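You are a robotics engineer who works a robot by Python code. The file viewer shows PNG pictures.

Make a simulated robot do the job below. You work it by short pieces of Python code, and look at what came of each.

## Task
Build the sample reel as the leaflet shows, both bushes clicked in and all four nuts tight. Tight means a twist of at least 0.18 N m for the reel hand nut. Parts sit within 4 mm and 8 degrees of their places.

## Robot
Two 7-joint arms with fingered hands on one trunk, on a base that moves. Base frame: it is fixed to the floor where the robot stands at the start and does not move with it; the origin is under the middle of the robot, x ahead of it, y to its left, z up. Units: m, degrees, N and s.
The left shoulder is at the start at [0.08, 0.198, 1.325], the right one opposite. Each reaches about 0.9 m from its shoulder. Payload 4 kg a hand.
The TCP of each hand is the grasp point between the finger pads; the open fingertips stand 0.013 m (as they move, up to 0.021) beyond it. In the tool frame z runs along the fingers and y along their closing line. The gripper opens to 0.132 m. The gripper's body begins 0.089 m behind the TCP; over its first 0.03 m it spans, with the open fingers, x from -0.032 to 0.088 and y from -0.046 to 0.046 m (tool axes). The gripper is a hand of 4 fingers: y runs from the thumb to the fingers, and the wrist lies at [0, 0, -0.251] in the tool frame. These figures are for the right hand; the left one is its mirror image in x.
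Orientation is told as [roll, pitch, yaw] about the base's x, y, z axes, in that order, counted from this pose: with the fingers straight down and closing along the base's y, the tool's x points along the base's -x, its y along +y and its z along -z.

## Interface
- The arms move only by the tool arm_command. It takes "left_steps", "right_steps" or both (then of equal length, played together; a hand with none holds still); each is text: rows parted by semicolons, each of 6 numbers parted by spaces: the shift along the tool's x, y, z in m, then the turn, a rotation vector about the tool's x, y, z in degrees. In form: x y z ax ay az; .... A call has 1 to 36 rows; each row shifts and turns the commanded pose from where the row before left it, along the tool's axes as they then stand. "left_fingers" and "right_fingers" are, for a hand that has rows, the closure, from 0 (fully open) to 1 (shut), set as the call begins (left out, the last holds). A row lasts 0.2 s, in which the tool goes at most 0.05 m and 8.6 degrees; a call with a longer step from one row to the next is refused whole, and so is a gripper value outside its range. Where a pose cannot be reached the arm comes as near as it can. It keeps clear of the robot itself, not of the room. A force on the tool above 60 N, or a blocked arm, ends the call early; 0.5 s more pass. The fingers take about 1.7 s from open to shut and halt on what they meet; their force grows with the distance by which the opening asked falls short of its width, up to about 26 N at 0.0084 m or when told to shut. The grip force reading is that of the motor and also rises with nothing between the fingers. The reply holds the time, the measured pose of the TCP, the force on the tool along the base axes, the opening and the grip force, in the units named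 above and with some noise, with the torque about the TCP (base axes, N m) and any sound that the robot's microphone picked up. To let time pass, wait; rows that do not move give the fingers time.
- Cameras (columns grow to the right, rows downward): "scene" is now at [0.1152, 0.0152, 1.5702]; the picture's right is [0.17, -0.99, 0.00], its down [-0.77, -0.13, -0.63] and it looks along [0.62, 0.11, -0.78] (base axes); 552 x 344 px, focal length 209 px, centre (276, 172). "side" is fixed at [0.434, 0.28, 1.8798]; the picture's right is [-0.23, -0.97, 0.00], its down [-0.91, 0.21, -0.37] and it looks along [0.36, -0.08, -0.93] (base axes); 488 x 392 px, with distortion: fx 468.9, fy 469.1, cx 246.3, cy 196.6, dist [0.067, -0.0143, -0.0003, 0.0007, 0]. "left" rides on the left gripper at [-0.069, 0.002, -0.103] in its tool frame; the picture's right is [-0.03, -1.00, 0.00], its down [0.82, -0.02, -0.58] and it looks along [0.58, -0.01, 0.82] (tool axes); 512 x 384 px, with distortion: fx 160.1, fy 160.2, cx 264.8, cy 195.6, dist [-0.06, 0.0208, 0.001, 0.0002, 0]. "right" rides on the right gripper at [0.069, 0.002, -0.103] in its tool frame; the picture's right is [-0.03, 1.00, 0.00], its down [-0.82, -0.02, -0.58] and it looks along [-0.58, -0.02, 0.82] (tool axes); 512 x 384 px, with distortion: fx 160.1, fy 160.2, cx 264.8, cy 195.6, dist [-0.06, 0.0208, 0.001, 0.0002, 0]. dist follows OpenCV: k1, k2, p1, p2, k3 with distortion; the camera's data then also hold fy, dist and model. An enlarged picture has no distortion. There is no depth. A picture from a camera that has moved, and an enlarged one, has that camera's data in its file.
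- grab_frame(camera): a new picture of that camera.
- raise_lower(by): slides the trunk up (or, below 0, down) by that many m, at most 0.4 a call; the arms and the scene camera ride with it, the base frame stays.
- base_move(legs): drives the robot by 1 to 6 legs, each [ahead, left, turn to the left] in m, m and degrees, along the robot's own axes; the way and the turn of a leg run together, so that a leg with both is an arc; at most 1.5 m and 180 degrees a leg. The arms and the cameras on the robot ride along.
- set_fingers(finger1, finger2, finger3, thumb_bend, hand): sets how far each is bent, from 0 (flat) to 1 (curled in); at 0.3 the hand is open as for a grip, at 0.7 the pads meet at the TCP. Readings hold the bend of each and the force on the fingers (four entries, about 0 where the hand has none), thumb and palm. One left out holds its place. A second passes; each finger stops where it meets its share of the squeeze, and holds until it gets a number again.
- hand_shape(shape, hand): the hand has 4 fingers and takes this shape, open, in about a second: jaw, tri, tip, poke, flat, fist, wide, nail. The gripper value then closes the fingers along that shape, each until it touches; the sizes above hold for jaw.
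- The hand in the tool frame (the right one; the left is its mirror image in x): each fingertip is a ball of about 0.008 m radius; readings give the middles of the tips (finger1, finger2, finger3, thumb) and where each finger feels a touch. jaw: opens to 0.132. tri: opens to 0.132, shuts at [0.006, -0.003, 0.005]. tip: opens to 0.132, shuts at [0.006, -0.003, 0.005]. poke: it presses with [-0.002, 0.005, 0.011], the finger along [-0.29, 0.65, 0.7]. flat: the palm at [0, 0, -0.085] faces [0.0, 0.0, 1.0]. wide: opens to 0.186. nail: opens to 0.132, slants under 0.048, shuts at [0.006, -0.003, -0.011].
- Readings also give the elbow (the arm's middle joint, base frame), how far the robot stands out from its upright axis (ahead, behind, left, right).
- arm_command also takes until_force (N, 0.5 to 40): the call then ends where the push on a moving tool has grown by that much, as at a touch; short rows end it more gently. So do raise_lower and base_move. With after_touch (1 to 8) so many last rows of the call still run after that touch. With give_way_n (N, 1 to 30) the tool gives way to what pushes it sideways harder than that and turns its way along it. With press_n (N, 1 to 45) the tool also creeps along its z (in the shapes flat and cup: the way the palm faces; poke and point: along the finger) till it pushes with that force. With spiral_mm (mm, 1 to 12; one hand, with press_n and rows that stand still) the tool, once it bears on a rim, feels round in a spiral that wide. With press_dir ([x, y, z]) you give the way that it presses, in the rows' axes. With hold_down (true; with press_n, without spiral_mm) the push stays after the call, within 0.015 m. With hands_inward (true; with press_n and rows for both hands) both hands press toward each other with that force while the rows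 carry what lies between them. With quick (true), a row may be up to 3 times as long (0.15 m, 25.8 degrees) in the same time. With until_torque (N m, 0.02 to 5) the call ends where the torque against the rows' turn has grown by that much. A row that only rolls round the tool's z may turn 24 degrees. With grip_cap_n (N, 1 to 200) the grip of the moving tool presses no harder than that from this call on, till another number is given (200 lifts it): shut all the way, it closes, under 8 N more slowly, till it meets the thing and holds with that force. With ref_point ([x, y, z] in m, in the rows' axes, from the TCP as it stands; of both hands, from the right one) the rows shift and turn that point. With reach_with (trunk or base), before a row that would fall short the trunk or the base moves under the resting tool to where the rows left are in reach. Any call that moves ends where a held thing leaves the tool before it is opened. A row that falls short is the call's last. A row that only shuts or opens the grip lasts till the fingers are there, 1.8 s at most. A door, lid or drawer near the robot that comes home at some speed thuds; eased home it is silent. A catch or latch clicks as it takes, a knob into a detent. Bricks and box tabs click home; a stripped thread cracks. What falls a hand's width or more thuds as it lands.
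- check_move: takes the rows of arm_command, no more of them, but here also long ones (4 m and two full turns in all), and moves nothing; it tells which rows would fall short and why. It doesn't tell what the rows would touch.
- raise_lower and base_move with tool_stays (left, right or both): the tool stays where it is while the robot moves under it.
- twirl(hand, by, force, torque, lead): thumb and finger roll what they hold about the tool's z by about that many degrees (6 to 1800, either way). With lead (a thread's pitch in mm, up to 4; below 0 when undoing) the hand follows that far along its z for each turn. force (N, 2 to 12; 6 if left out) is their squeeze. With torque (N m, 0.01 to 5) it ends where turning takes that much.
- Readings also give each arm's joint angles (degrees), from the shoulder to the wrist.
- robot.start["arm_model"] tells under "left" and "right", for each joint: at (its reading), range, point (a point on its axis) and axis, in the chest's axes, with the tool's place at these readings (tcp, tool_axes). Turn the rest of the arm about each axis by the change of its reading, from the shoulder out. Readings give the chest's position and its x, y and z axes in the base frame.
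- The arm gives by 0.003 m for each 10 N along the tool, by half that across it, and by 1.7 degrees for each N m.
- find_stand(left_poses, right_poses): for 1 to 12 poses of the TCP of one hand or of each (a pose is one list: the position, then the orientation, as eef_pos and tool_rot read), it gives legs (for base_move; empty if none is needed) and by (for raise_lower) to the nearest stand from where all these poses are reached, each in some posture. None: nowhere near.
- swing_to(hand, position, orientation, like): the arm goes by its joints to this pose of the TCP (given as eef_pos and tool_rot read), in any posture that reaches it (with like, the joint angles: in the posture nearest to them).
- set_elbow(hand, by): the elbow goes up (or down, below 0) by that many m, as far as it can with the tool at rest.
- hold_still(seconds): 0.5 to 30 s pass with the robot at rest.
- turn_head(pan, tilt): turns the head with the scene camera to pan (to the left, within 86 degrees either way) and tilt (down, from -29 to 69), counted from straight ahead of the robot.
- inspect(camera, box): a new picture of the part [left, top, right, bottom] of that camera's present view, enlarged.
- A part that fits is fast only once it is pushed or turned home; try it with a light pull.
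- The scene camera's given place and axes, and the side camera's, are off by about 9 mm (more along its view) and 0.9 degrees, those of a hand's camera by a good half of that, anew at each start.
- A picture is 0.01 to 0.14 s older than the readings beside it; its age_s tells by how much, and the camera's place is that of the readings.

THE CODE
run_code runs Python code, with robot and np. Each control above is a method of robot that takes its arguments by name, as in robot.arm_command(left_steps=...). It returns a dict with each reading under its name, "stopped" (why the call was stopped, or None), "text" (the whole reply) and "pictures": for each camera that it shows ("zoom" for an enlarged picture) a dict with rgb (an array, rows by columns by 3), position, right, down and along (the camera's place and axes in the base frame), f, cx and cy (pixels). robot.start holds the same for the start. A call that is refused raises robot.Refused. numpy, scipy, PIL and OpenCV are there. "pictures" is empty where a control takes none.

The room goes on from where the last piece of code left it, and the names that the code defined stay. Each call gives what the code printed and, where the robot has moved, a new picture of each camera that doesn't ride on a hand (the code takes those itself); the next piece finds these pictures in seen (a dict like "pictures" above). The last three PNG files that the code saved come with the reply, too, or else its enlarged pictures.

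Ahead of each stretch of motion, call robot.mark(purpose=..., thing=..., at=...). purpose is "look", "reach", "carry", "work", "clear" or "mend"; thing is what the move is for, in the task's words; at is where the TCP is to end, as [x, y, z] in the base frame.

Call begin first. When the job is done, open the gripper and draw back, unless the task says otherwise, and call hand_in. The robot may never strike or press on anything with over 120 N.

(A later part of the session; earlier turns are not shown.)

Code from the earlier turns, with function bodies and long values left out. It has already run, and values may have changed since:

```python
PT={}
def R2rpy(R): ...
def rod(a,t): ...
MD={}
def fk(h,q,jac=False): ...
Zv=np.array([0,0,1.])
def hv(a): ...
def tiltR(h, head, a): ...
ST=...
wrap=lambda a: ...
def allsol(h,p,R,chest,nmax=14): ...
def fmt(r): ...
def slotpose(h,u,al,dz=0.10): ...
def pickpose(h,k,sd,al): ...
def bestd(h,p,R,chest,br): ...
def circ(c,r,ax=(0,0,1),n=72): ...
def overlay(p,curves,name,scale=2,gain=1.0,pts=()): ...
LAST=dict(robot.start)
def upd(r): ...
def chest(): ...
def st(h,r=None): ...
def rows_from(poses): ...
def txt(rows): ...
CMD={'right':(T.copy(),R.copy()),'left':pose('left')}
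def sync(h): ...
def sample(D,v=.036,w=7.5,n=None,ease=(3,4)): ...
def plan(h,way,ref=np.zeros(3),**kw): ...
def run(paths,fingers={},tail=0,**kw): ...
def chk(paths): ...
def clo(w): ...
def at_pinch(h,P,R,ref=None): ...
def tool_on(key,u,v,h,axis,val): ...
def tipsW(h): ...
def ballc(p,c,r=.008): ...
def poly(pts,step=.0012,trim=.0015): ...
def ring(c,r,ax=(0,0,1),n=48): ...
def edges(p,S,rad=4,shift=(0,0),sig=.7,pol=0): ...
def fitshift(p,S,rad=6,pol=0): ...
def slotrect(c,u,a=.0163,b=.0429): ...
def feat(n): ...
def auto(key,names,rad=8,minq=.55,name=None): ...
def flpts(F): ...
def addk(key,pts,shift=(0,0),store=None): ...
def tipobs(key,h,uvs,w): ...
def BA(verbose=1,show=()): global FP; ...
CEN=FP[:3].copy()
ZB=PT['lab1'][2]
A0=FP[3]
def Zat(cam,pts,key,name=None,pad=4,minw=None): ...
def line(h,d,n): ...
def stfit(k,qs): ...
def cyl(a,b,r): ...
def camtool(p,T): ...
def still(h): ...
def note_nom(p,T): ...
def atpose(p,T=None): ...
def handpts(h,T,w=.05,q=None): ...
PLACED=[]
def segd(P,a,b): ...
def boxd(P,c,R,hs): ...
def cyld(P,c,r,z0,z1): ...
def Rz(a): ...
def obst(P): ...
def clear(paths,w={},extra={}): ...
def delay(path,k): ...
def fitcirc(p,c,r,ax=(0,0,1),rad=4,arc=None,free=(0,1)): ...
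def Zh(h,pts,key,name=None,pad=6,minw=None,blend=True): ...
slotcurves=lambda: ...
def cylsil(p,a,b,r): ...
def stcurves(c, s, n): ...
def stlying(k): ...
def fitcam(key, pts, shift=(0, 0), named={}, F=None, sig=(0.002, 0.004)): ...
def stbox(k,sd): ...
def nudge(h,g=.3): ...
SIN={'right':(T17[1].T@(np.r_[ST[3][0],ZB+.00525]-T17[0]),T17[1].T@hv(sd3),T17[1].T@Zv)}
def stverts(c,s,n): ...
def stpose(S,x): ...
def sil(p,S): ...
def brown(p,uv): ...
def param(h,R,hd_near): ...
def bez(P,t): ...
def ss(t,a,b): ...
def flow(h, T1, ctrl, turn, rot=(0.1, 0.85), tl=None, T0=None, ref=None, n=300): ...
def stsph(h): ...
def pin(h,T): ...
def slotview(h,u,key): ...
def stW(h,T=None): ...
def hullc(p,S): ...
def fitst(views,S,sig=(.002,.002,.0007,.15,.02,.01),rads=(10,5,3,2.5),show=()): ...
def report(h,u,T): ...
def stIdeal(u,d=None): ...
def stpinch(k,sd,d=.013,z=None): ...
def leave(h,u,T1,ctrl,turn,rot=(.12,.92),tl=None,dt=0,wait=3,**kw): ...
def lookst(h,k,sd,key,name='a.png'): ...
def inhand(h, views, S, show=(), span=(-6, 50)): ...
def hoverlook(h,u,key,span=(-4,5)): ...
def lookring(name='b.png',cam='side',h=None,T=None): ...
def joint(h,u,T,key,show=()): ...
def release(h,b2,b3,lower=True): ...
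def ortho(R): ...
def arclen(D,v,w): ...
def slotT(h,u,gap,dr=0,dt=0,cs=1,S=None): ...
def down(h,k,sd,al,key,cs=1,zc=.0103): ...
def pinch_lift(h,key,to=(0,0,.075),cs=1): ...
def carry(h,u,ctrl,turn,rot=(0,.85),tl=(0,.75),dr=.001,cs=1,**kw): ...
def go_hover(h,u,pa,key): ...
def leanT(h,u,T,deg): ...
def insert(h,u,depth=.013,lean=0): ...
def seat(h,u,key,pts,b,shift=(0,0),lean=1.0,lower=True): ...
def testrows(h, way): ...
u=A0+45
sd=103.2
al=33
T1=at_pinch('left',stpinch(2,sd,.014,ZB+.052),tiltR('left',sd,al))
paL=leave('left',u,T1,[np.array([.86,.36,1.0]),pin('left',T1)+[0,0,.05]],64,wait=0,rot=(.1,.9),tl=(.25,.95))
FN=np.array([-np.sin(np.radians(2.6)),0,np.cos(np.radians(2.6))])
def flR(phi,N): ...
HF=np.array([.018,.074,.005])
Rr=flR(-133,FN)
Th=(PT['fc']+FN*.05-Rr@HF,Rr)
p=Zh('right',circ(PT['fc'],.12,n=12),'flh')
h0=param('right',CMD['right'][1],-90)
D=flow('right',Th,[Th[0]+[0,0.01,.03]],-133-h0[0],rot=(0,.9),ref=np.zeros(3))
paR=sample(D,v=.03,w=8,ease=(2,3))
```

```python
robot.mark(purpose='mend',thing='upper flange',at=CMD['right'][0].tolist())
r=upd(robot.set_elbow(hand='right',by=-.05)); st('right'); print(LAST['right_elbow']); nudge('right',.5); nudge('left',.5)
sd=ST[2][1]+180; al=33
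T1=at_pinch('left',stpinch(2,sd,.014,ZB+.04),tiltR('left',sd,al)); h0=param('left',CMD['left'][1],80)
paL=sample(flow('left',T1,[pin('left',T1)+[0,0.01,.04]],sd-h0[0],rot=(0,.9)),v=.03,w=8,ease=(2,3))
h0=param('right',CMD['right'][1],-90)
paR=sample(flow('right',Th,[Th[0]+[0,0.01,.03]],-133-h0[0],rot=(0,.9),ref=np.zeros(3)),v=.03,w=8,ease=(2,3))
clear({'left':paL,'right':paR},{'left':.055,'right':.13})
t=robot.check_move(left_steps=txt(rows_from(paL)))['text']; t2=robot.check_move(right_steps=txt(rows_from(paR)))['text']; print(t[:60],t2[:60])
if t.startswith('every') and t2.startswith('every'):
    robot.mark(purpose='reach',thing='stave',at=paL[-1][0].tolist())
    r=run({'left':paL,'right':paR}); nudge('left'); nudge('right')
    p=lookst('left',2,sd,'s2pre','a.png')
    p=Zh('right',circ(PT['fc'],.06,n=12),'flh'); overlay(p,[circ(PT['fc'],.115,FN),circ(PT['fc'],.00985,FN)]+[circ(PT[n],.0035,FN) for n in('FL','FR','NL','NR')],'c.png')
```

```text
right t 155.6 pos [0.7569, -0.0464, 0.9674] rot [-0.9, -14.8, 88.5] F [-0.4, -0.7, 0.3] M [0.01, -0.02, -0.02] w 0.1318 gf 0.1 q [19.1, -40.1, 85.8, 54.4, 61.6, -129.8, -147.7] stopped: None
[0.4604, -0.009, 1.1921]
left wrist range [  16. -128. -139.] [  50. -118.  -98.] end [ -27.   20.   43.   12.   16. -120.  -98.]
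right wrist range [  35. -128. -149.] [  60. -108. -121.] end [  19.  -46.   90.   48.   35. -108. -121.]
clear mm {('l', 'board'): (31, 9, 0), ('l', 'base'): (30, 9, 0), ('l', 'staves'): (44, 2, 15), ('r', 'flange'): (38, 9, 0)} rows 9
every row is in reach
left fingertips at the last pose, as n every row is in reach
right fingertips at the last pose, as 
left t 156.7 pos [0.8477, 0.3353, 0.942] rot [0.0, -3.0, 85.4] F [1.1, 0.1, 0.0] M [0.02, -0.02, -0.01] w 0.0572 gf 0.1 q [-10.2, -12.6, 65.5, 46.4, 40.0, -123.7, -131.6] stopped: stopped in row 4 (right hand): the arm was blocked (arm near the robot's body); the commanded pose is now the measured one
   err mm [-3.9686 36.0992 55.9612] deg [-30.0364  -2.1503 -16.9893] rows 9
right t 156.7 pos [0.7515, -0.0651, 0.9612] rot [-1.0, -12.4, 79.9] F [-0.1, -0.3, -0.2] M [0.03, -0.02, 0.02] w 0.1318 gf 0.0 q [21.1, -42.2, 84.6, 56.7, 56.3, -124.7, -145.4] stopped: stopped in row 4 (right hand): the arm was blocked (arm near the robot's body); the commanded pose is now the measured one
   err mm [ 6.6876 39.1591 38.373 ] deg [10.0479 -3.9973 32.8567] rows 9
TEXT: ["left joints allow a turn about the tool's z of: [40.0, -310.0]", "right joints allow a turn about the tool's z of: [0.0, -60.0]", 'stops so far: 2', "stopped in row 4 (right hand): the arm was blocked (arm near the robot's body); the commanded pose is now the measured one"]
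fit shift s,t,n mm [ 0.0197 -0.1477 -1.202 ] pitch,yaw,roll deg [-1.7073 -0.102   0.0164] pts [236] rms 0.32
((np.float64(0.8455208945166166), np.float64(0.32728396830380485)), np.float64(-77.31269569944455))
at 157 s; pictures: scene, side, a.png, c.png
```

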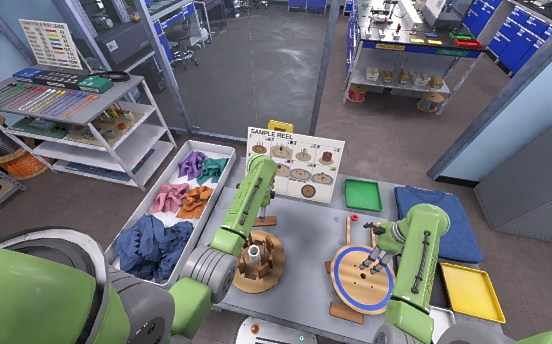

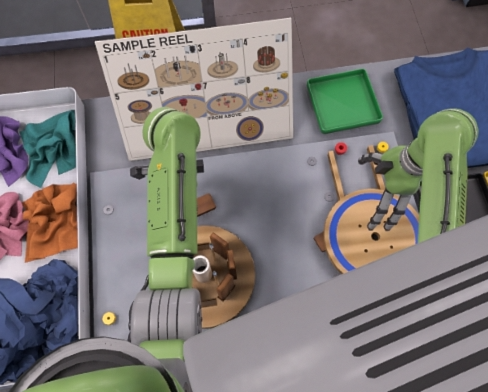

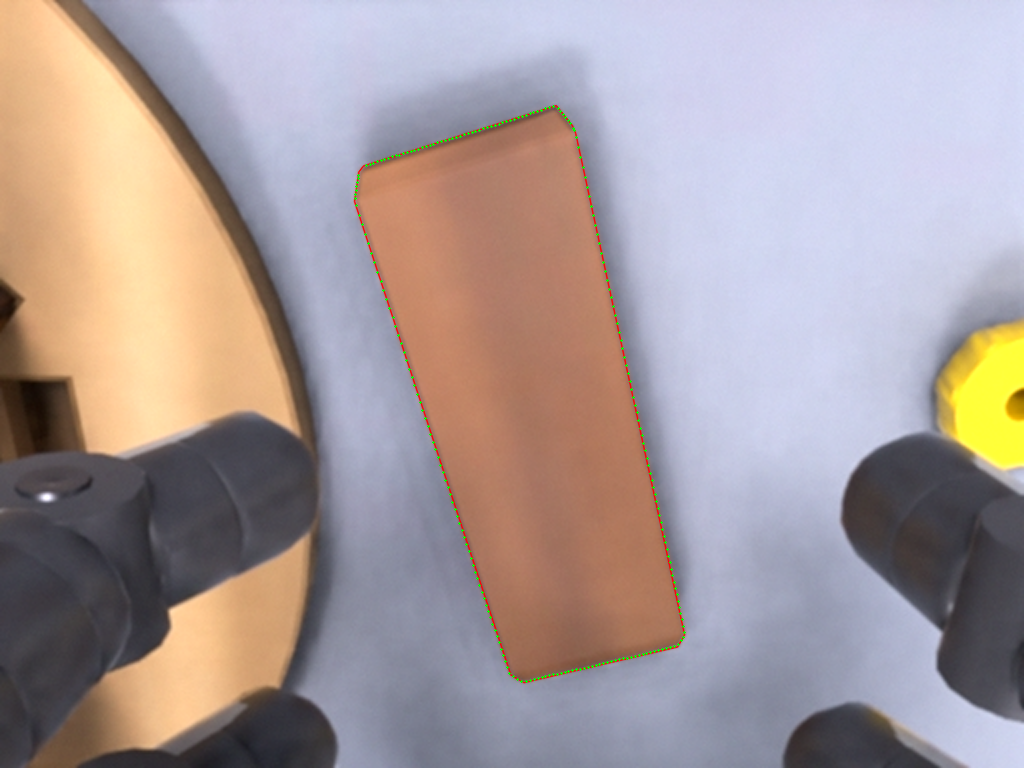

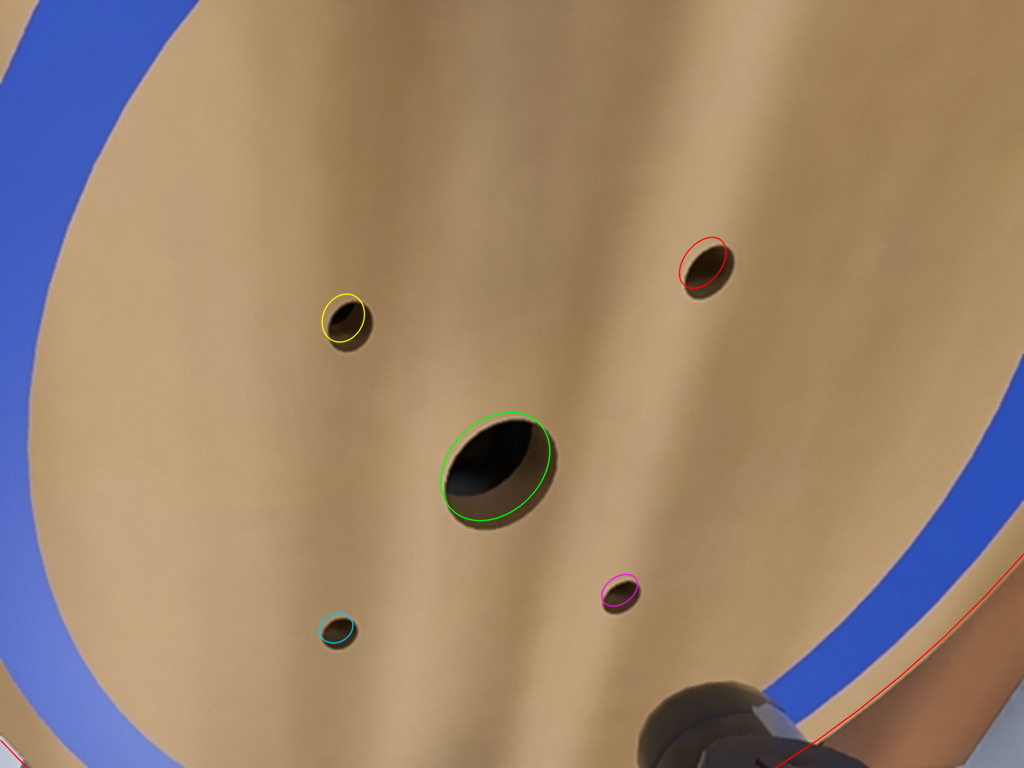

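```python
h='left'; sd=ST[2][1]+180; al=33
T1=at_pinch(h,stpinch(2,sd,.014,ZB+.035),tiltR(h,sd,al)); h0=param(h,CMD[h][1],80)
pa=sample(flow(h,T1,[pin(h,T1)+[0,0.008,.03]],sd-h0[0],rot=(0,.9)),v=.03,w=8,ease=(2,3))
T2=at_pinch(h,stpinch(2,sd,.014,ZB+.0103),tiltR(h,sd,al))
t=testrows(h,pa+[T2]); print(t)
if t.startswith('every'):
    robot.mark(purpose='reach',thing='stave',at=pa[-1][0].tolist())
    r=run({h:pa}); nudge(h)
    if not r['stopped']:
        p=lookst(h,2,sd,'s2pre','b.png'); sd=ST[2][1]+180
        if down(h,2,sd,al,'s2d'): pinch_lift(h,'s2l')
```

```text
every row is in reach
left t 158.8 pos [0.851, 0.299, 0.8817] rot [0.2, -33.1, 102.3] F [-0.1, -0.5, 0.5] M [-0.01, 0.0, 0.03] w 0.0572 gf 0.2 q [-27.0, 21.4, 36.3, 18.2, 16.4, -121.0, -97.5] stopped: None
   err mm [-0.8083 -0.3558  0.6612] deg [ 0.0614  0.1853 -0.2782] rows 8
TEXT: ["left joints allow a turn about the tool's z of: [70.0, -270.0]", 'stops so far: 2']
fit shift s,t,n mm [ 0.5896 -0.6027  0.2366] pitch,yaw,roll deg [ 0.9244  0.0575 -0.026 ] pts [265] rms 0.55
((np.float64(0.8459556569437873), np.float64(0.3279143812502544)), np.float64(-77.25542242401848))
left t 160.5 pos [0.8532, 0.2993, 0.8565] rot [0.3, -33.1, 102.8] F [-0.6, -1.0, 0.6] M [0.02, 0.01, 0.01] w 0.0545 gf 0.0 q [-26.7, 27.0, 27.5, 16.8, 13.3, -114.8, -98.8] stopped: None
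   err mm [ 0.9291 -0.6925  0.1612] deg [0.0419 0.2673 0.219 ] rows 5
TEXT: ["left joints allow a turn about the tool's z of: [70.0, -270.0]", 'stops so far: 2']
fit shift s,t,n mm [-1.2332  0.001   0.1601] pitch,yaw,roll deg [ 0.8143 -0.0568 -0.0259] pts [266] rms 0.57
((np.float64(0.8462826362447515), np.float64(0.3266613111119385)), np.float64(-77.31236343053239))
in tool (array([-0.013 ,  0.0005,  0.031 ]), array([-0.8375, -0.0034,  0.5464]), array([-0.5464,  0.003 , -0.8375]))
left t 163.6 pos [0.8525, 0.3005, 0.8574] rot [0.3, -33.1, 102.8] F [0.1, -0.3, 0.1] M [0.02, -0.04, 0.02] w 0.0299 gf 14.6 q [-26.6, 26.7, 27.8, 16.9, 13.3, -114.9, -98.8] stopped: None
   err mm [-0.0497  0.7152  1.0128] deg [0.0294 0.1871 0.1533] rows 9
TEXT: ["left joints allow a turn about the tool's z of: [70.0, -270.0]", 'stops so far: 2']
left tips [[-0.0176, 0.0066, -0.0008], [0.0175, 0.0252, 0.0049], [0.0184, -0.0251, 0.0042], [-0.0193, -0.0128, 0.0003]] ff [0.0, 11.2, 11.3, 0.0, 0.1, 0.0] bend [0.72, 0.6, 0.6, 0.63] [('left_touch', [None, [0.0182, 0.0207, 0.0037], [0.0182, -0.0201, 0.0046], None])]
left t 165.3 pos [0.8521, 0.3007, 0.9322] rot [0.3, -33.0, 102.6] F [0.4, 0.1, -0.3] M [-0.03, -0.02, -0.04] w 0.0303 gf 12.0 q [-26.6, 15.3, 49.7, 18.0, 22.1, -130.9, -94.3] stopped: None
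   err mm [-0.4497  0.9152  0.8128] deg [-0.0679  0.1652 -0.0468] rows 6
TEXT: ["left joints allow a turn about the tool's z of: [80.0, -270.0]", 'stops so far: 2']
left tips [[-0.0175, 0.01, 0.0011], [0.018, 0.0254, 0.005], [0.0187, -0.0261, 0.0053], [-0.0178, -0.0164, 0.0014]] ff [0.1, 9.6, 9.6, 0.0, 0.0, 0.0] bend [0.71, 0.6, 0.6, 0.62] [('left_touch', [None, [0.0182, 0.0203, 0.0051], [0.0183, -0.0194, 0.005], None])]
droop (np.float64(0.25), np.float64(6.0))
fit shift s,t,n mm [-0.4318 -1.4608  0.0942] pitch,yaw,roll deg [-0.5009  0.5749 -0.2105] pts [232] rms 0.49
alpha 38.62383072876609
at 165 s; pictures: scene, side, b.png, a.png
```

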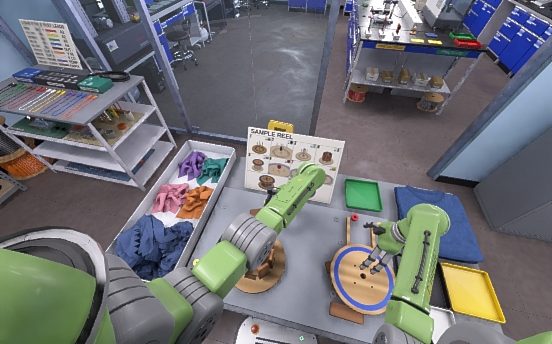

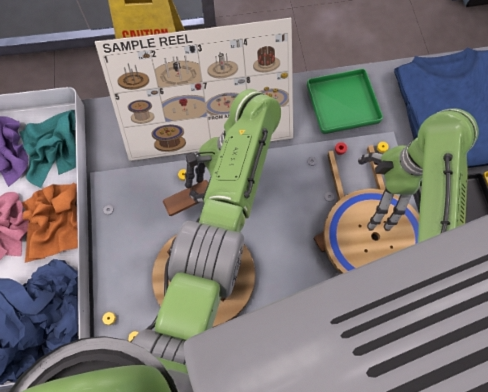

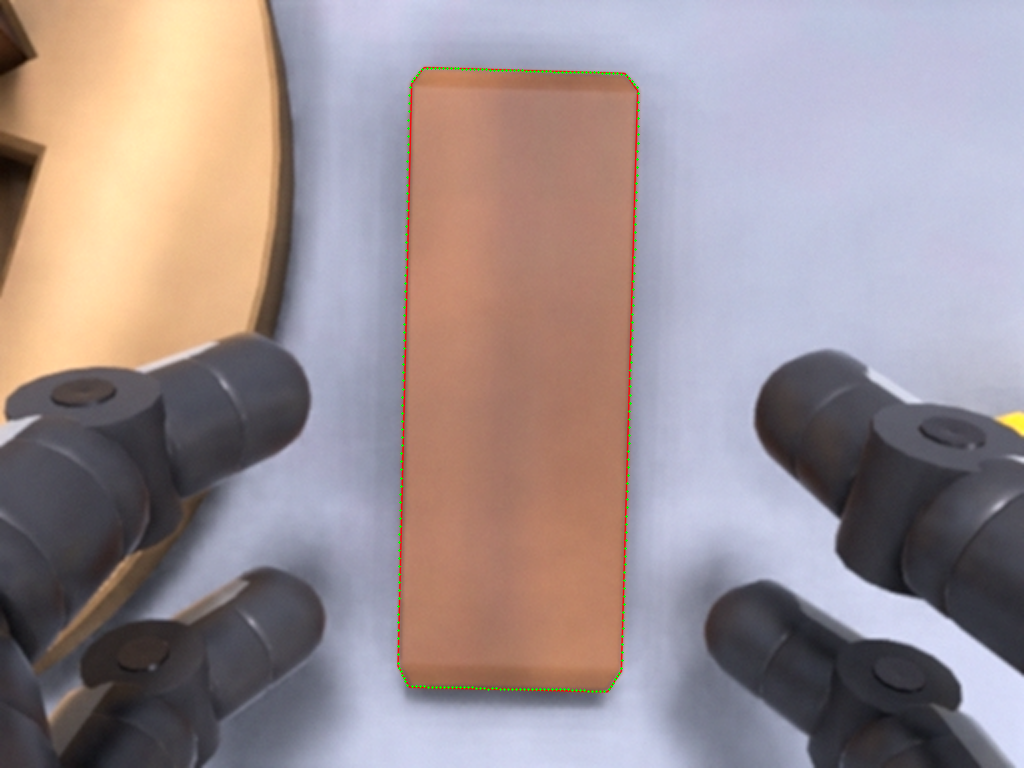

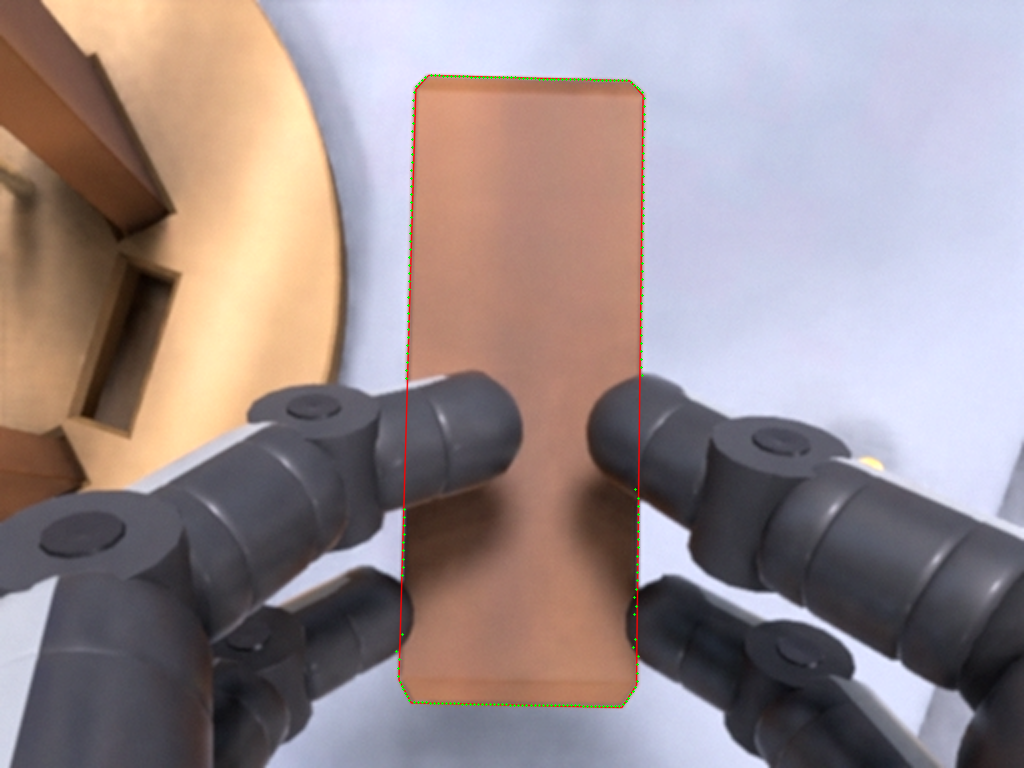

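```python
u=A0+90
pa,ok=carry(h,u,[np.array([.85,.44,1.02]),np.array([.76,.49,1.02])],wrap(u-102.6),rot=(0.1,.85),tl=(0,.7))
t=testrows(h,pa+[slotT(h,u,-.011)]); print(t)
```

```text
left wrist range [  22. -151. -159.] [ 102. -124.  -94.] end [  38.  -34.   80.   34.  101. -150. -156.]
clear mm {('l', 'board'): (27, 16, 48), ('l', 'rods'): (29, 16, 7), ('l', 'base'): (10, 16, 48), ('l', 'staves'): (3, 16, 0)} rows 16
every row is in reach
every row is in reach
at 165 s; pictures: scene, side
```

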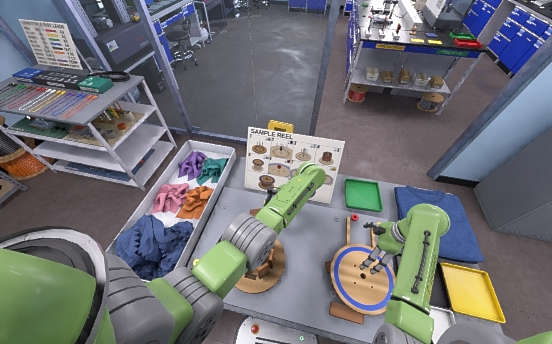

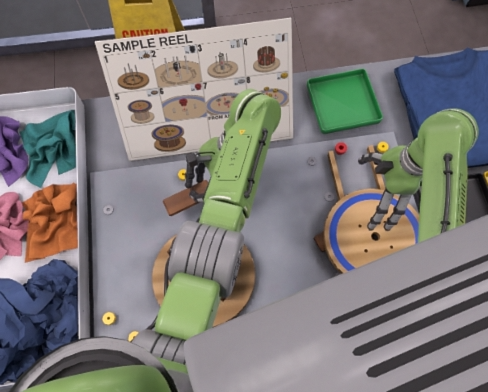

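```python
pa,ok=carry(h,u,[np.array([.85,.44,1.02]),np.array([.76,.49,1.02])],wrap(u-102.6),rot=(0.1,.85),tl=(0,.7),dr=.004,v=.03)
if ok: p=go_hover(h,u,pa,'s2h')
```

```text
left wrist range [  22. -151. -158.] [ 102. -125.  -94.] end [  38.  -34.   82.   32.  101. -150. -155.]
clear mm {('l', 'board'): (27, 17, 48), ('l', 'rods'): (32, 17, 7), ('l', 'base'): (10, 17, 48), ('l', 'staves'): (5, 17, 0)} rows 17
every row is in reach
left t 170.0 pos [0.689, 0.4162, 0.9425] rot [-1.2, 51.5, 84.9] F [0.3, 0.6, -0.2] M [0.0, 0.0, -0.02] w 0.0294 gf 11.9 q [38.0, -34.5, 82.2, 31.8, 100.8, -149.2, -156.4] stopped: None
   err mm [-0.015   0.2515 -1.5717] deg [-0.1587 -0.3729  0.0973] rows 17
TEXT: ["left joints allow a turn about the tool's z of: [30.0, -340.0]", 'stops so far: 2']
left tips [[-0.0177, 0.0077, -0.0009], [0.018, 0.0254, 0.005], [0.0177, -0.0244, 0.0054], [-0.018, -0.0148, 0.0019]] ff [0.1, 10.4, 10.4, 0.1, 0.0, 0.0] bend [0.72, 0.6, 0.6, 0.63] [('left_touch', [None, [0.0183, 0.0204, 0.005], [0.0171, -0.0201, 0.0041], None])]
droop (np.float64(0.08564028271017188), np.float64(-2.0))
fit shift s,t,n mm [0.1451 0.0755 0.1568] pitch,yaw,roll deg [ 0.462   0.0369 -0.6715] pts [144, 131] rms 0.8
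foot r,t,z mm [ 6.6823 -0.384  10.7341] lean out,side, twist deg [-1.4984  0.2677  0.7664]
alpha 37.0860565216484
at 170 s; pictures: scene, side, a.png, b.png
```

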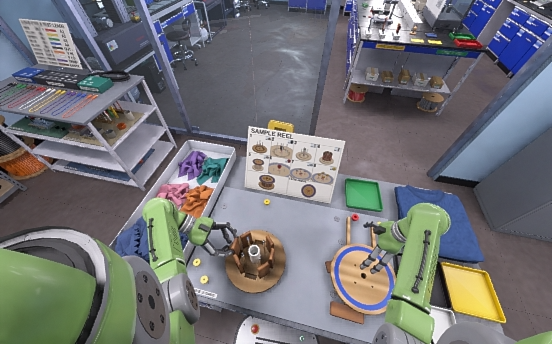

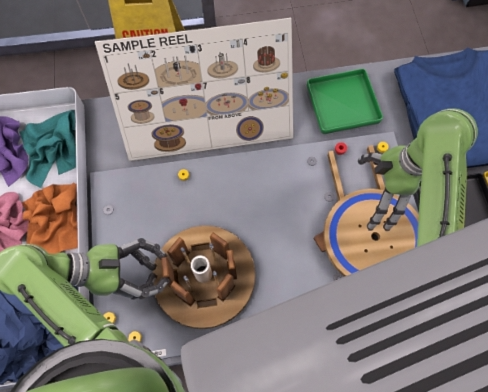

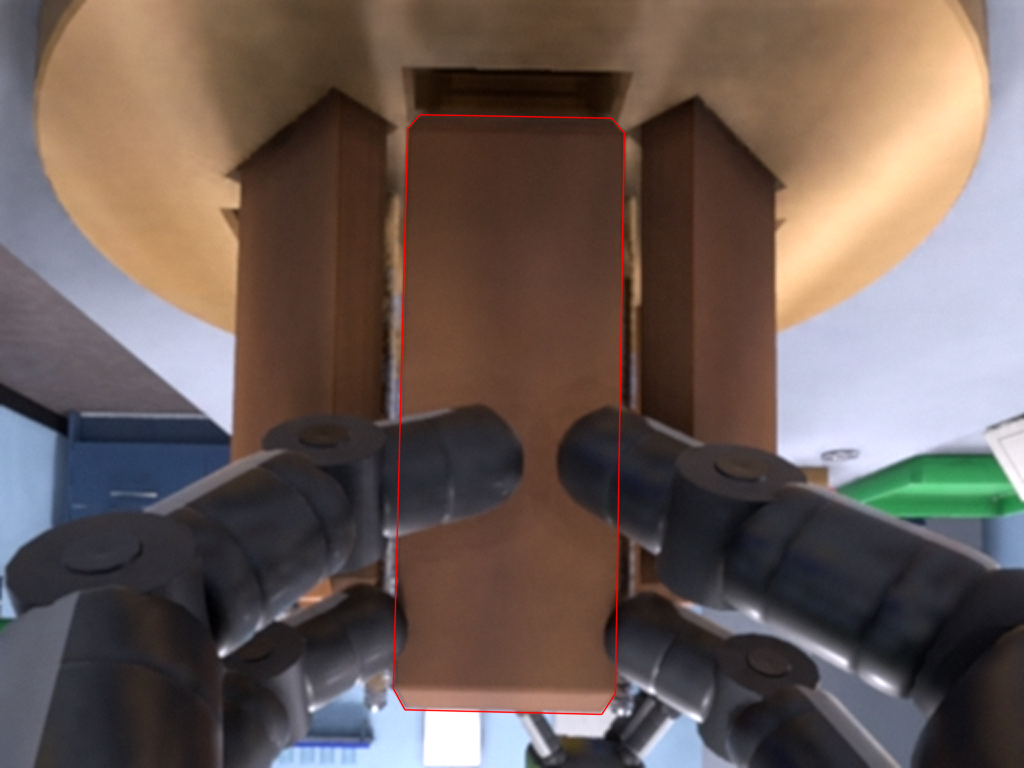

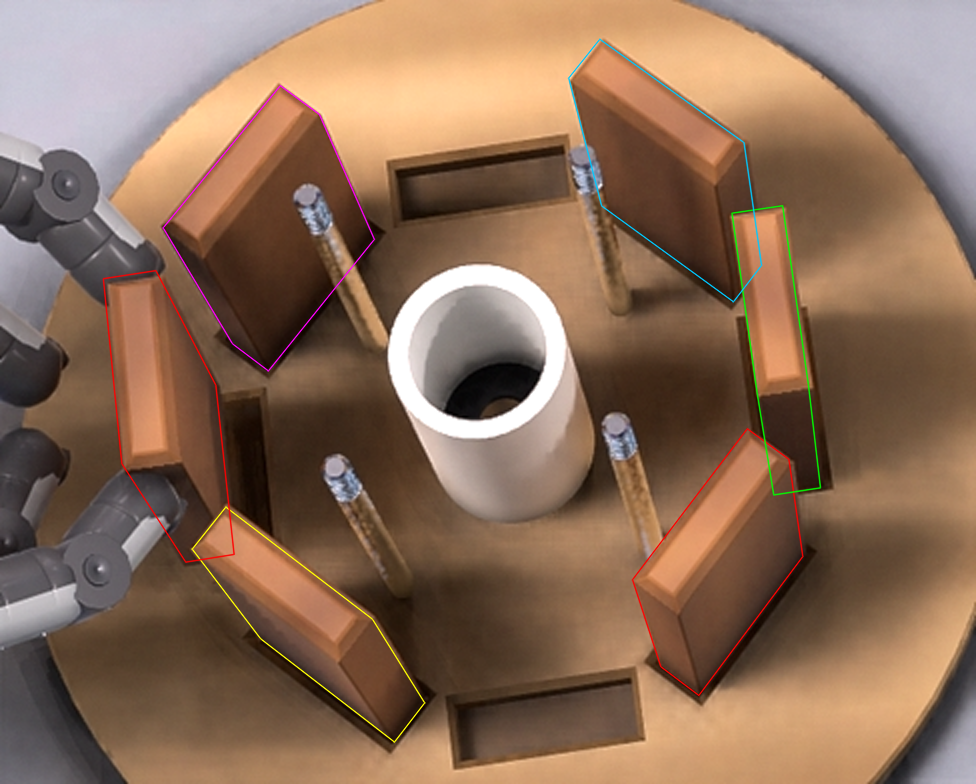

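```python
pts=[(403,67),(634,72),(334,86),(226,175),(697,95),(788,187),(221,208),(788,219)]
q=fitcam('s2h',pts,(0,0)); T=(q['T'][0],ortho(q['T'][1]))
overlay(q,slotcurves(),'a.png',gain=1.3)
joint(h,u,T,'s2hj',['c.png','b.png']); print(SIN[h])
print(testrows(h,[CMD[h],leanT(h,u,slotT(h,u,.003),1),leanT(h,u,slotT(h,u,-.013),1)]))
```

```text
s2h [('k20', 5), ('k21', 5), ('k31', 3), ('k30', 3), ('k10', 5), ('k11', 5), ('k41', 4), ('k00', 5)]
  tool shift [-0.8479 -0.263  -0.5406]
  cam shift mm [-0.5311 -0.2575 -0.6399] deg [-0.0461  0.0332 -0.1451] rms px 0.5297015475023134
fit shift s,t,n mm [ 0.2023  0.0322 -0.1267] pitch,yaw,roll deg [-0.0076 -0.0503  0.9811] pts [144, 106] rms 0.62
foot r,t,z mm [ 6.1801  0.5454 10.002 ] lean out,side, twist deg [-1.4572  0.2917 -0.3604]
(array([-0.0111, -0.0004,  0.0331]), array([-0.7978,  0.0062,  0.6029]), array([-0.6029,  0.0007, -0.7978]))
every row is in reach
at 170 s; pictures: scene, side, a.png, c.png, b.png
```

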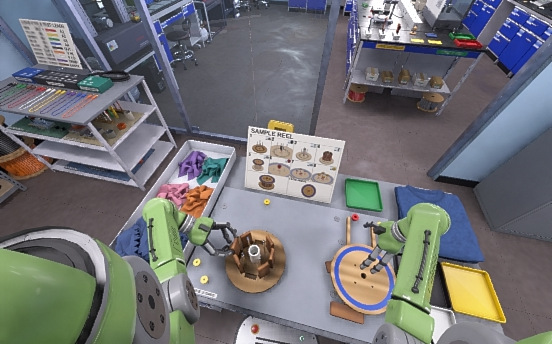

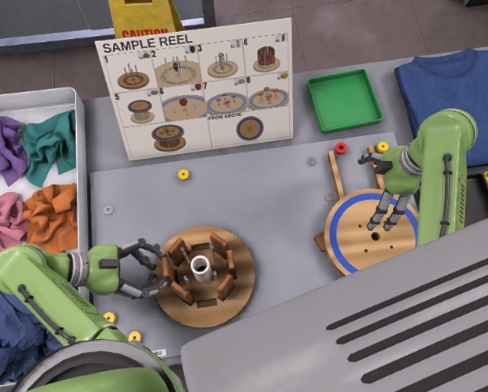

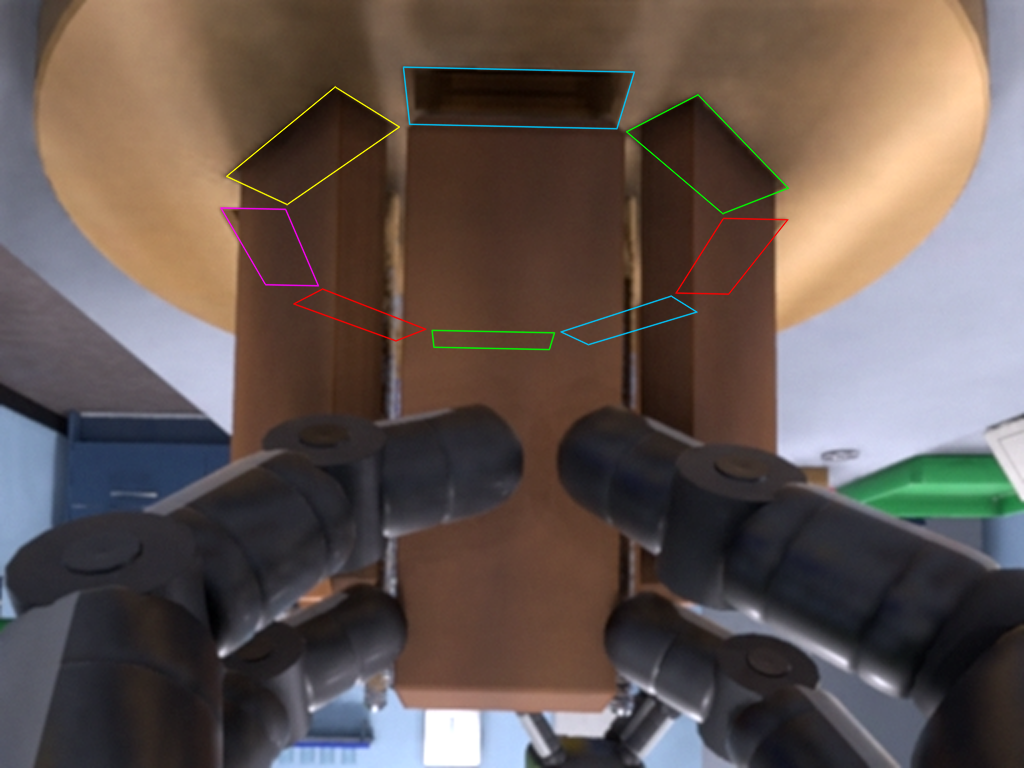

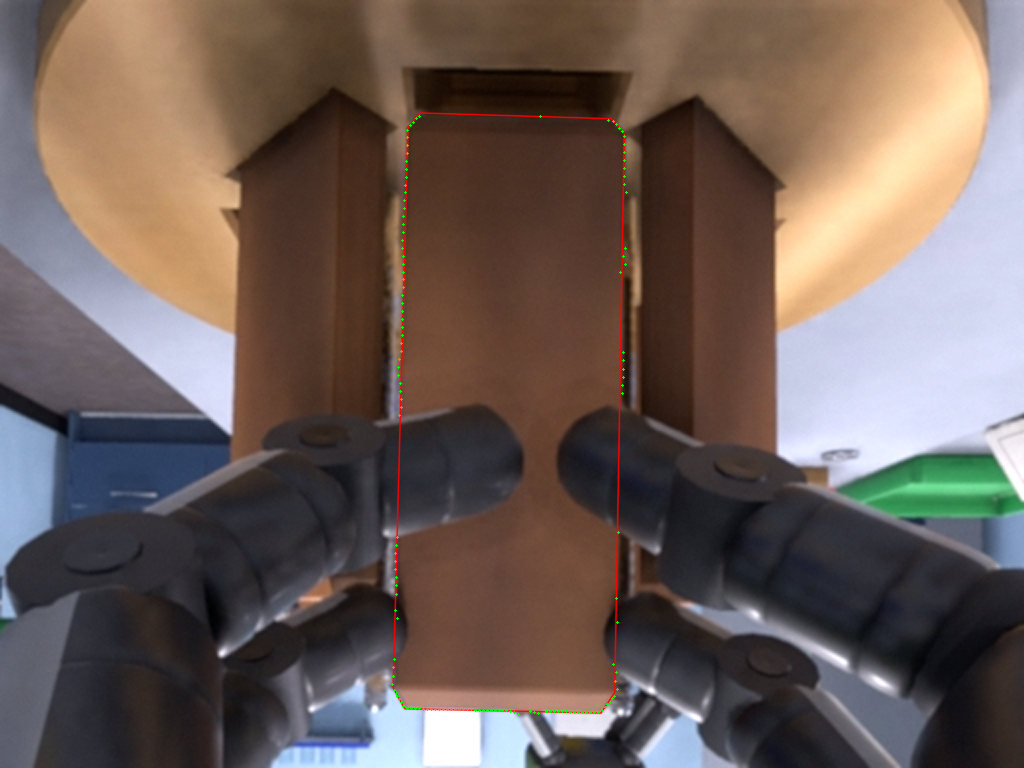

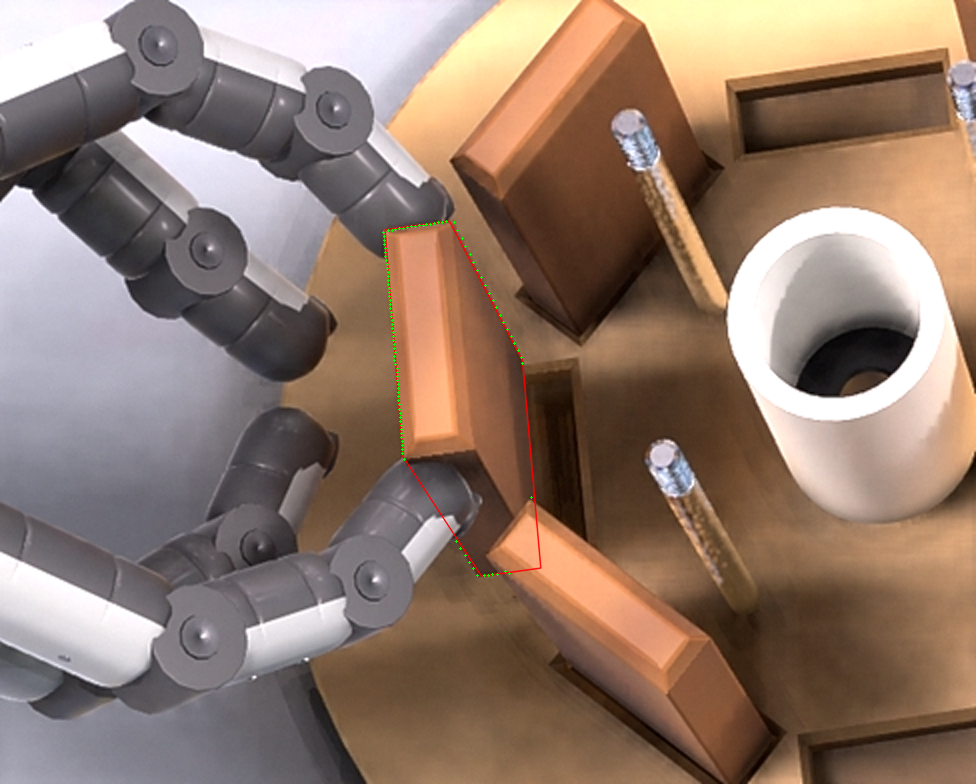

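```python
z=insert(h,u,lean=1.0); print(z)
if z<-.008: PLACED.append(u); release(h,.586,.586)
else: lookring(h=h)
```

```text
left t 172.4 pos [0.6893, 0.4153, 0.9202] rot [-0.6, 53.7, 85.6] F [-0.6, 0.9, 0.7] M [-0.01, -0.05, 0.01] w 0.0292 gf 11.0 q [38.5, -29.0, 75.3, 29.8, 100.1, -147.3, -159.5] stopped: stopped in row 8 (left hand): the force on the tool changed by as much as was asked; the commanded pose now lies on the row's line, as far along as the tool got
   err mm [0.4668 2.2794 1.5681] deg [ 0.2191 -0.0127  0.0186] rows 8
TEXT: ["left joints allow a turn about the tool's z of: [30.0, -350.0]", 'stops so far: 2', "stopped in row 8 (left hand): the force on the tool changed by as much as was asked; the commanded pose now lies on the row's line, as far along as the tool got"]
left tips [[-0.0177, 0.0077, -0.0009], [0.018, 0.0254, 0.005], [0.0177, -0.0244, 0.0054], [-0.0186, -0.0137, 0.0025]] ff [0.0, 10.5, 10.3, 0.1, 0.0, 0.0] bend [0.71, 0.6, 0.6, 0.63] [('left_touch', [None, [0.0179, 0.0198, 0.0048], [0.0178, -0.0201, 0.005], None])]
foot r,t,z mm [ -0.       0.     -11.4706] lean out,side, twist deg [ 0.9999 -0.      0.    ]
-0.011470583713791616
left t 173.4 pos [0.689, 0.4152, 0.9199] rot [-0.6, 53.7, 85.6] F [0.3, 1.0, 0.6] M [0.01, 0.03, 0.0] w 0.0067 gf 0.0 q [38.5, -29.1, 75.2, 29.9, 100.0, -147.3, -159.6] stopped: None
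left tips [[-0.0177, 0.0077, -0.0009], [0.0181, 0.0283, 0.0048], [0.0182, -0.0281, 0.0062], [-0.0186, -0.0137, 0.0025]] ff [0.0, 0.1, 0.1, 0.0, 0.0, 0.1] bend [0.71, 0.58, 0.58, 0.63] [('left_touch', [None, [0.0179, 0.0198, 0.0048], [0.0178, -0.0201, 0.005], None])]
at 173 s; pictures: scene, side, a.png, b.png
```

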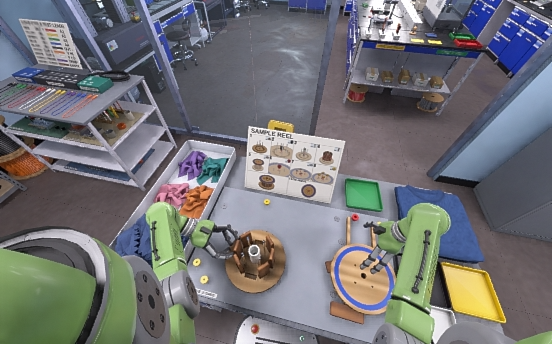

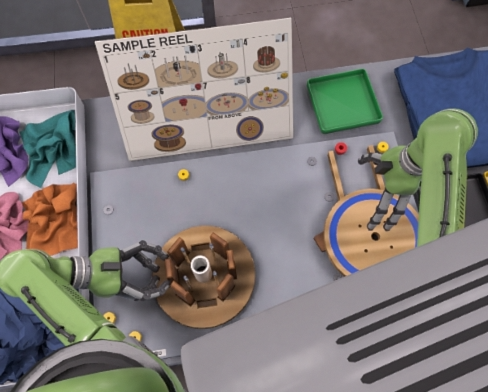

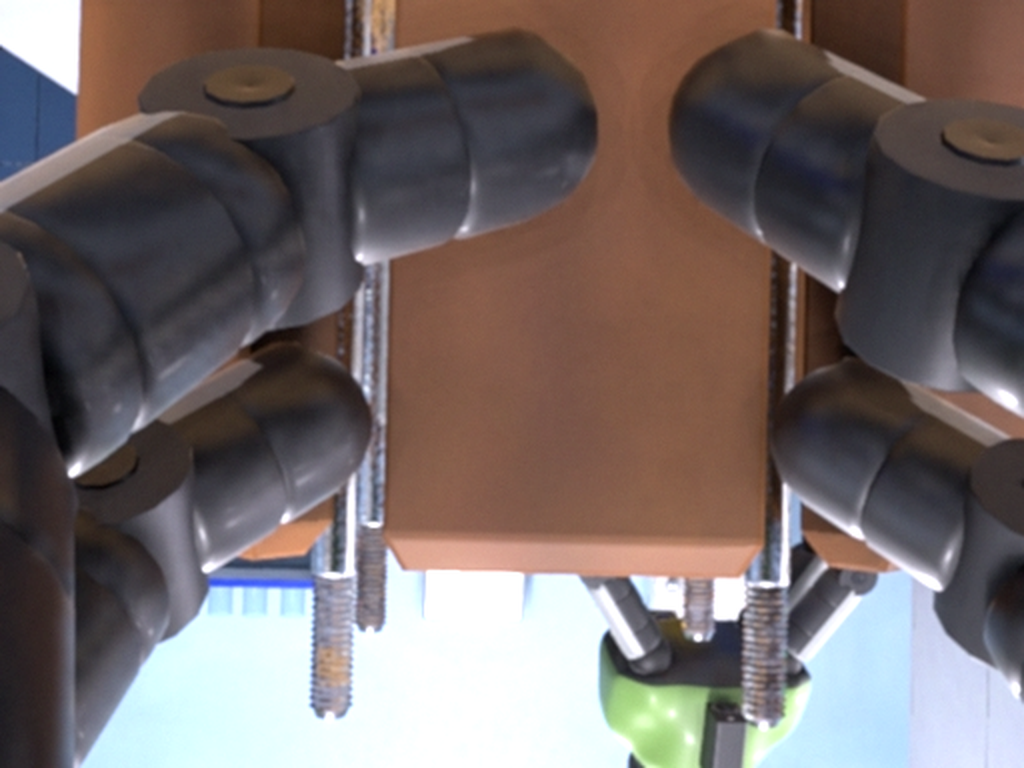

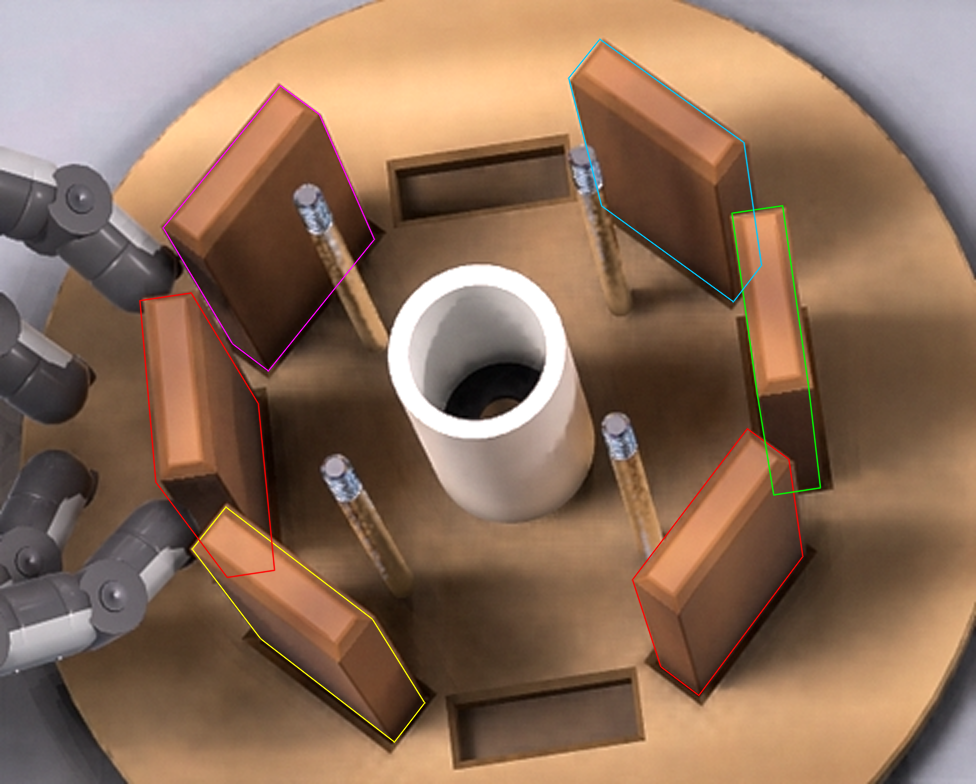

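```python
def rng(h,T,c):
    so=[s for s in allsol(h,*T,c) if s[5]<0 and min(164-abs(s[4]),164-abs(s[5]),172-abs(s[6]))>3]
    if not so: return '--'
    so=np.array(so); m=max(min(164-abs(s[4]),164-abs(s[5]),172-abs(s[6])) for s in so)
    Rc=rod([0,0,1],np.radians(c[3])); d=np.linalg.norm(Rc.T@(T[0]-0.2514*T[1][:,2]-c[:3])-MD[h]['pt'][1])
    return f"j1={so[0,0]:.0f} j2[{so[:,1].min():.0f},{so[:,1].max():.0f}] m{m:.0f} d{d:.3f}"
Rf=flR(-133,Zv); V=lambda h,p,hd:(np.array(p),tiltR(h,hd,0))
P={'fl':('right',(PT['fc']-Rr@HF,Rr)),'flhold':('right',(np.array([.82,-.15,.90])-Rf@HF,Rf)),'flput':('right',(CEN+[0,0,.15]-Rf@HF,Rf)),
 'S7':('left',pickpose('left',7,-96,55)),'S8':('left',pickpose('left',8,-76,55)),'176':('left',slotpose('left',A0+180,57)),'-4':('left',slotpose('left',A0,57)),
 'red':('right',V('right',[.92,-.06,.85],180)),'n2':('right',V('right',[.903,-.165,.84],180)),'w4':('right',V('right',[.613,.034,.835],180)),'topR':('right',V('right',CEN+[0,0,.12],180)),'topL':('left',V('left',CEN+[-.03,.03,.12],200)),
 'n1':('left',V('left',[.937,.331,.84],200)),'w1':('left',V('left',[.89,.52,.835],200)),'n4':('left',V('left',[.584,.495,.84],200))}
for d in ([0,0],[-.06,0],[-.06,-.05],[-.09,-.03]):
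    c=chest()+[*d,0,0]; print(d)
    for k_,(hh,T_) in P.items(): print('   ',k_,rng(hh,T_,c))
f=lambda T:[*T[0].tolist(),*np.array(R2rpy(T[1])).tolist()]
r_=robot.find_stand(left_poses=[f(P[k_][1]) for k_ in('S7','S8','176','-4')],right_poses=[f(P[k_][1]) for k_ in('fl','flhold','flput')]); print(r_['text'])
```

```text
[0, 0]
    fl j1=19 j2[-44,4] m52 d0.439
    flhold j1=22 j2[10,29] m50 d0.563
    flput j1=-42 j2[-15,2] m43 d0.463
    S7 j1=-46 j2[-51,-10] m96 d0.475
    S8 j1=-35 j2[-40,-9] m102 d0.498
    176 j1=-56 j2[-62,-51] m80 d0.270
    -4 j1=-10 j2[6,6] m13 d0.552
    red j1=7 j2[15,30] m76 d0.590
    n2 j1=19 j2[20,38] m80 d0.602
    w4 j1=-10 j2[-63,-27] m69 d0.380
    topR j1=-52 j2[-22,8] m50 d0.460
    topL j1=-10 j2[-62,-36] m34 d0.303
    n1 j1=-7 j2[23,39] m80 d0.608
    w1 j1=15 j2[9,29] m78 d0.581
    n4 j1=32 j2[-63,-21] m67 d0.373
[-0.06, 0]
    fl j1=16 j2[-26,14] m54 d0.484
    flhold j1=20 j2[32,46] m51 d0.613
    flput j1=-37 j2[0,23] m50 d0.507
    S7 j1=-37 j2[-39,-3] m91 d0.499
    S8 j1=-29 j2[-26,6] m98 d0.528
    176 j1=-29 j2[-63,-39] m89 d0.284
    -4 j1=-9 j2[27,30] m20 d0.605
    red j1=6 j2[50,72] m94 d0.641
    n2 --
    w4 j1=-7 j2[-62,-16] m76 d0.413
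    topR j1=-46 j2[-9,24] m57 d0.496
    topL j1=-8 j2[-58,-28] m41 d0.350
    n1 --
    w1 j1=13 j2[34,50] m84 d0.630
    n4 j1=24 j2[-63,-12] m75 d0.402
[-0.06, -0.05]
    fl j1=8 j2[-30,12] m58 d0.475
    flhold j1=15 j2[26,39] m54 d0.599
    flput j1=-41 j2[10,45] m50 d0.537
    S7 j1=-28 j2[-46,-8] m86 d0.484
    S8 j1=-21 j2[-32,-1] m93 d0.515
    176 j1=-3 j2[-63,-44] m95 d0.279
    -4 j1=-3 j2[26,27] m20 d0.600
    red j1=1 j2[42,75] m97 d0.638
    n2 j1=12 j2[44,72] m90 d0.639
    w4 j1=-18 j2[-58,-16] m76 d0.420
    topR j1=-50 j2[4,40] m57 d0.530
    topL j1=2 j2[-58,-27] m41 d0.348
    n1 --
    w1 j1=18 j2[46,69] m97 d0.642
    n4 j1=34 j2[-58,-3] m75 d0.417
[-0.09, -0.03]
    fl j1=11 j2[-18,8] m58 d0.502
    flhold j1=16 j2[44,57] m52 d0.631
    flput j1=-38 j2[15,38] m52 d0.547
    S7 j1=-29 j2[-38,-6] m86 d0.504
    S8 j1=-22 j2[-22,2] m94 d0.537
    176 j1=-11 j2[-60,-33] m91 d0.291
    -4 j1=-5 j2[42,46] m28 d0.628
    red --
    n2 --
    w4 j1=-13 j2[-52,-8] m76 d0.435
    topR j1=-46 j2[6,27] m57 d0.535
    topL j1=-1 j2[-50,-21] m41 d0.373
    n1 --
    w1 --
    n4 j1=27 j2[-56,-12] m75 d0.427
legs: [[0.075, 0.075, 0.0]]
by: 0.0
at 173 s; pictures: scene, side
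```

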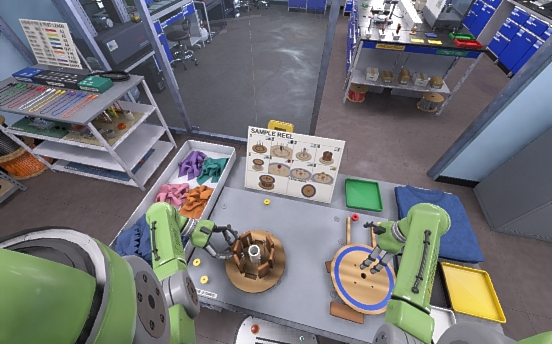

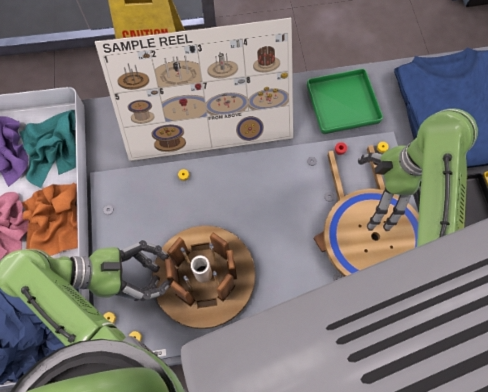

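```python
for k_,(hh,T_) in P.items():
    r_=robot.find_stand(**{hh+'_poses':[f(T_)]}); print(k_,r_['text'].replace('\n',' '))
for al in (45,50,55,60,65,70):
    r_=robot.find_stand(left_poses=[f(slotpose('left',A0+180,al))]); r2=robot.find_stand(right_poses=[f(slotpose('right',A0+180,al))]); print(al,r_['text'].replace('\n',' '),'| right',r2['text'].replace('\n',' '))
print([l for l in r['text'].split('\n') if 'stands' in l or 'trunk' in l])
```

```text
fl legs: [] by: 0.0
flhold legs: [[0.075, 0.0, 0.0]] by: 0.0
flput legs: [] by: 0.0
S7 legs: [] by: 0.0
S8 legs: [] by: 0.0
176 legs: [] by: 0.0
-4 legs: [[0.075, 0.0, 0.0]] by: 0.0
red legs: [] by: -0.2
n2 legs: [[0.075, 0.0, 0.0]] by: -0.1
w4 legs: [] by: 0.0
topR legs: [] by: 0.0
topL legs: [] by: 0.0
n1 legs: [[0.075, 0.0, 0.0]] by: -0.1
w1 legs: [] by: -0.2
n4 legs: [[-0.075, 0.0, 0.0]] by: 0.0
45 legs: [] by: 0.0 | right legs: [] by: 0.0
50 legs: [] by: 0.0 | right legs: [] by: 0.0
55 legs: [] by: 0.0 | right legs: [[-0.075, 0.0, 0.0]] by: 0.0
60 legs: [] by: 0.0 | right legs: [[0.0, 0.075, 0.0]] by: 0.0
65 legs: [] by: 0.0 | right legs: [] by: -0.1
70 legs: [] by: 0.0 | right legs: [] by: 0.0
['trunk travel left (down, up): [-0.828, 0.012]', 'stands out: [0.594, 0.275, 0.288, 0.386]']
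at 173 s; pictures: scene, side
```

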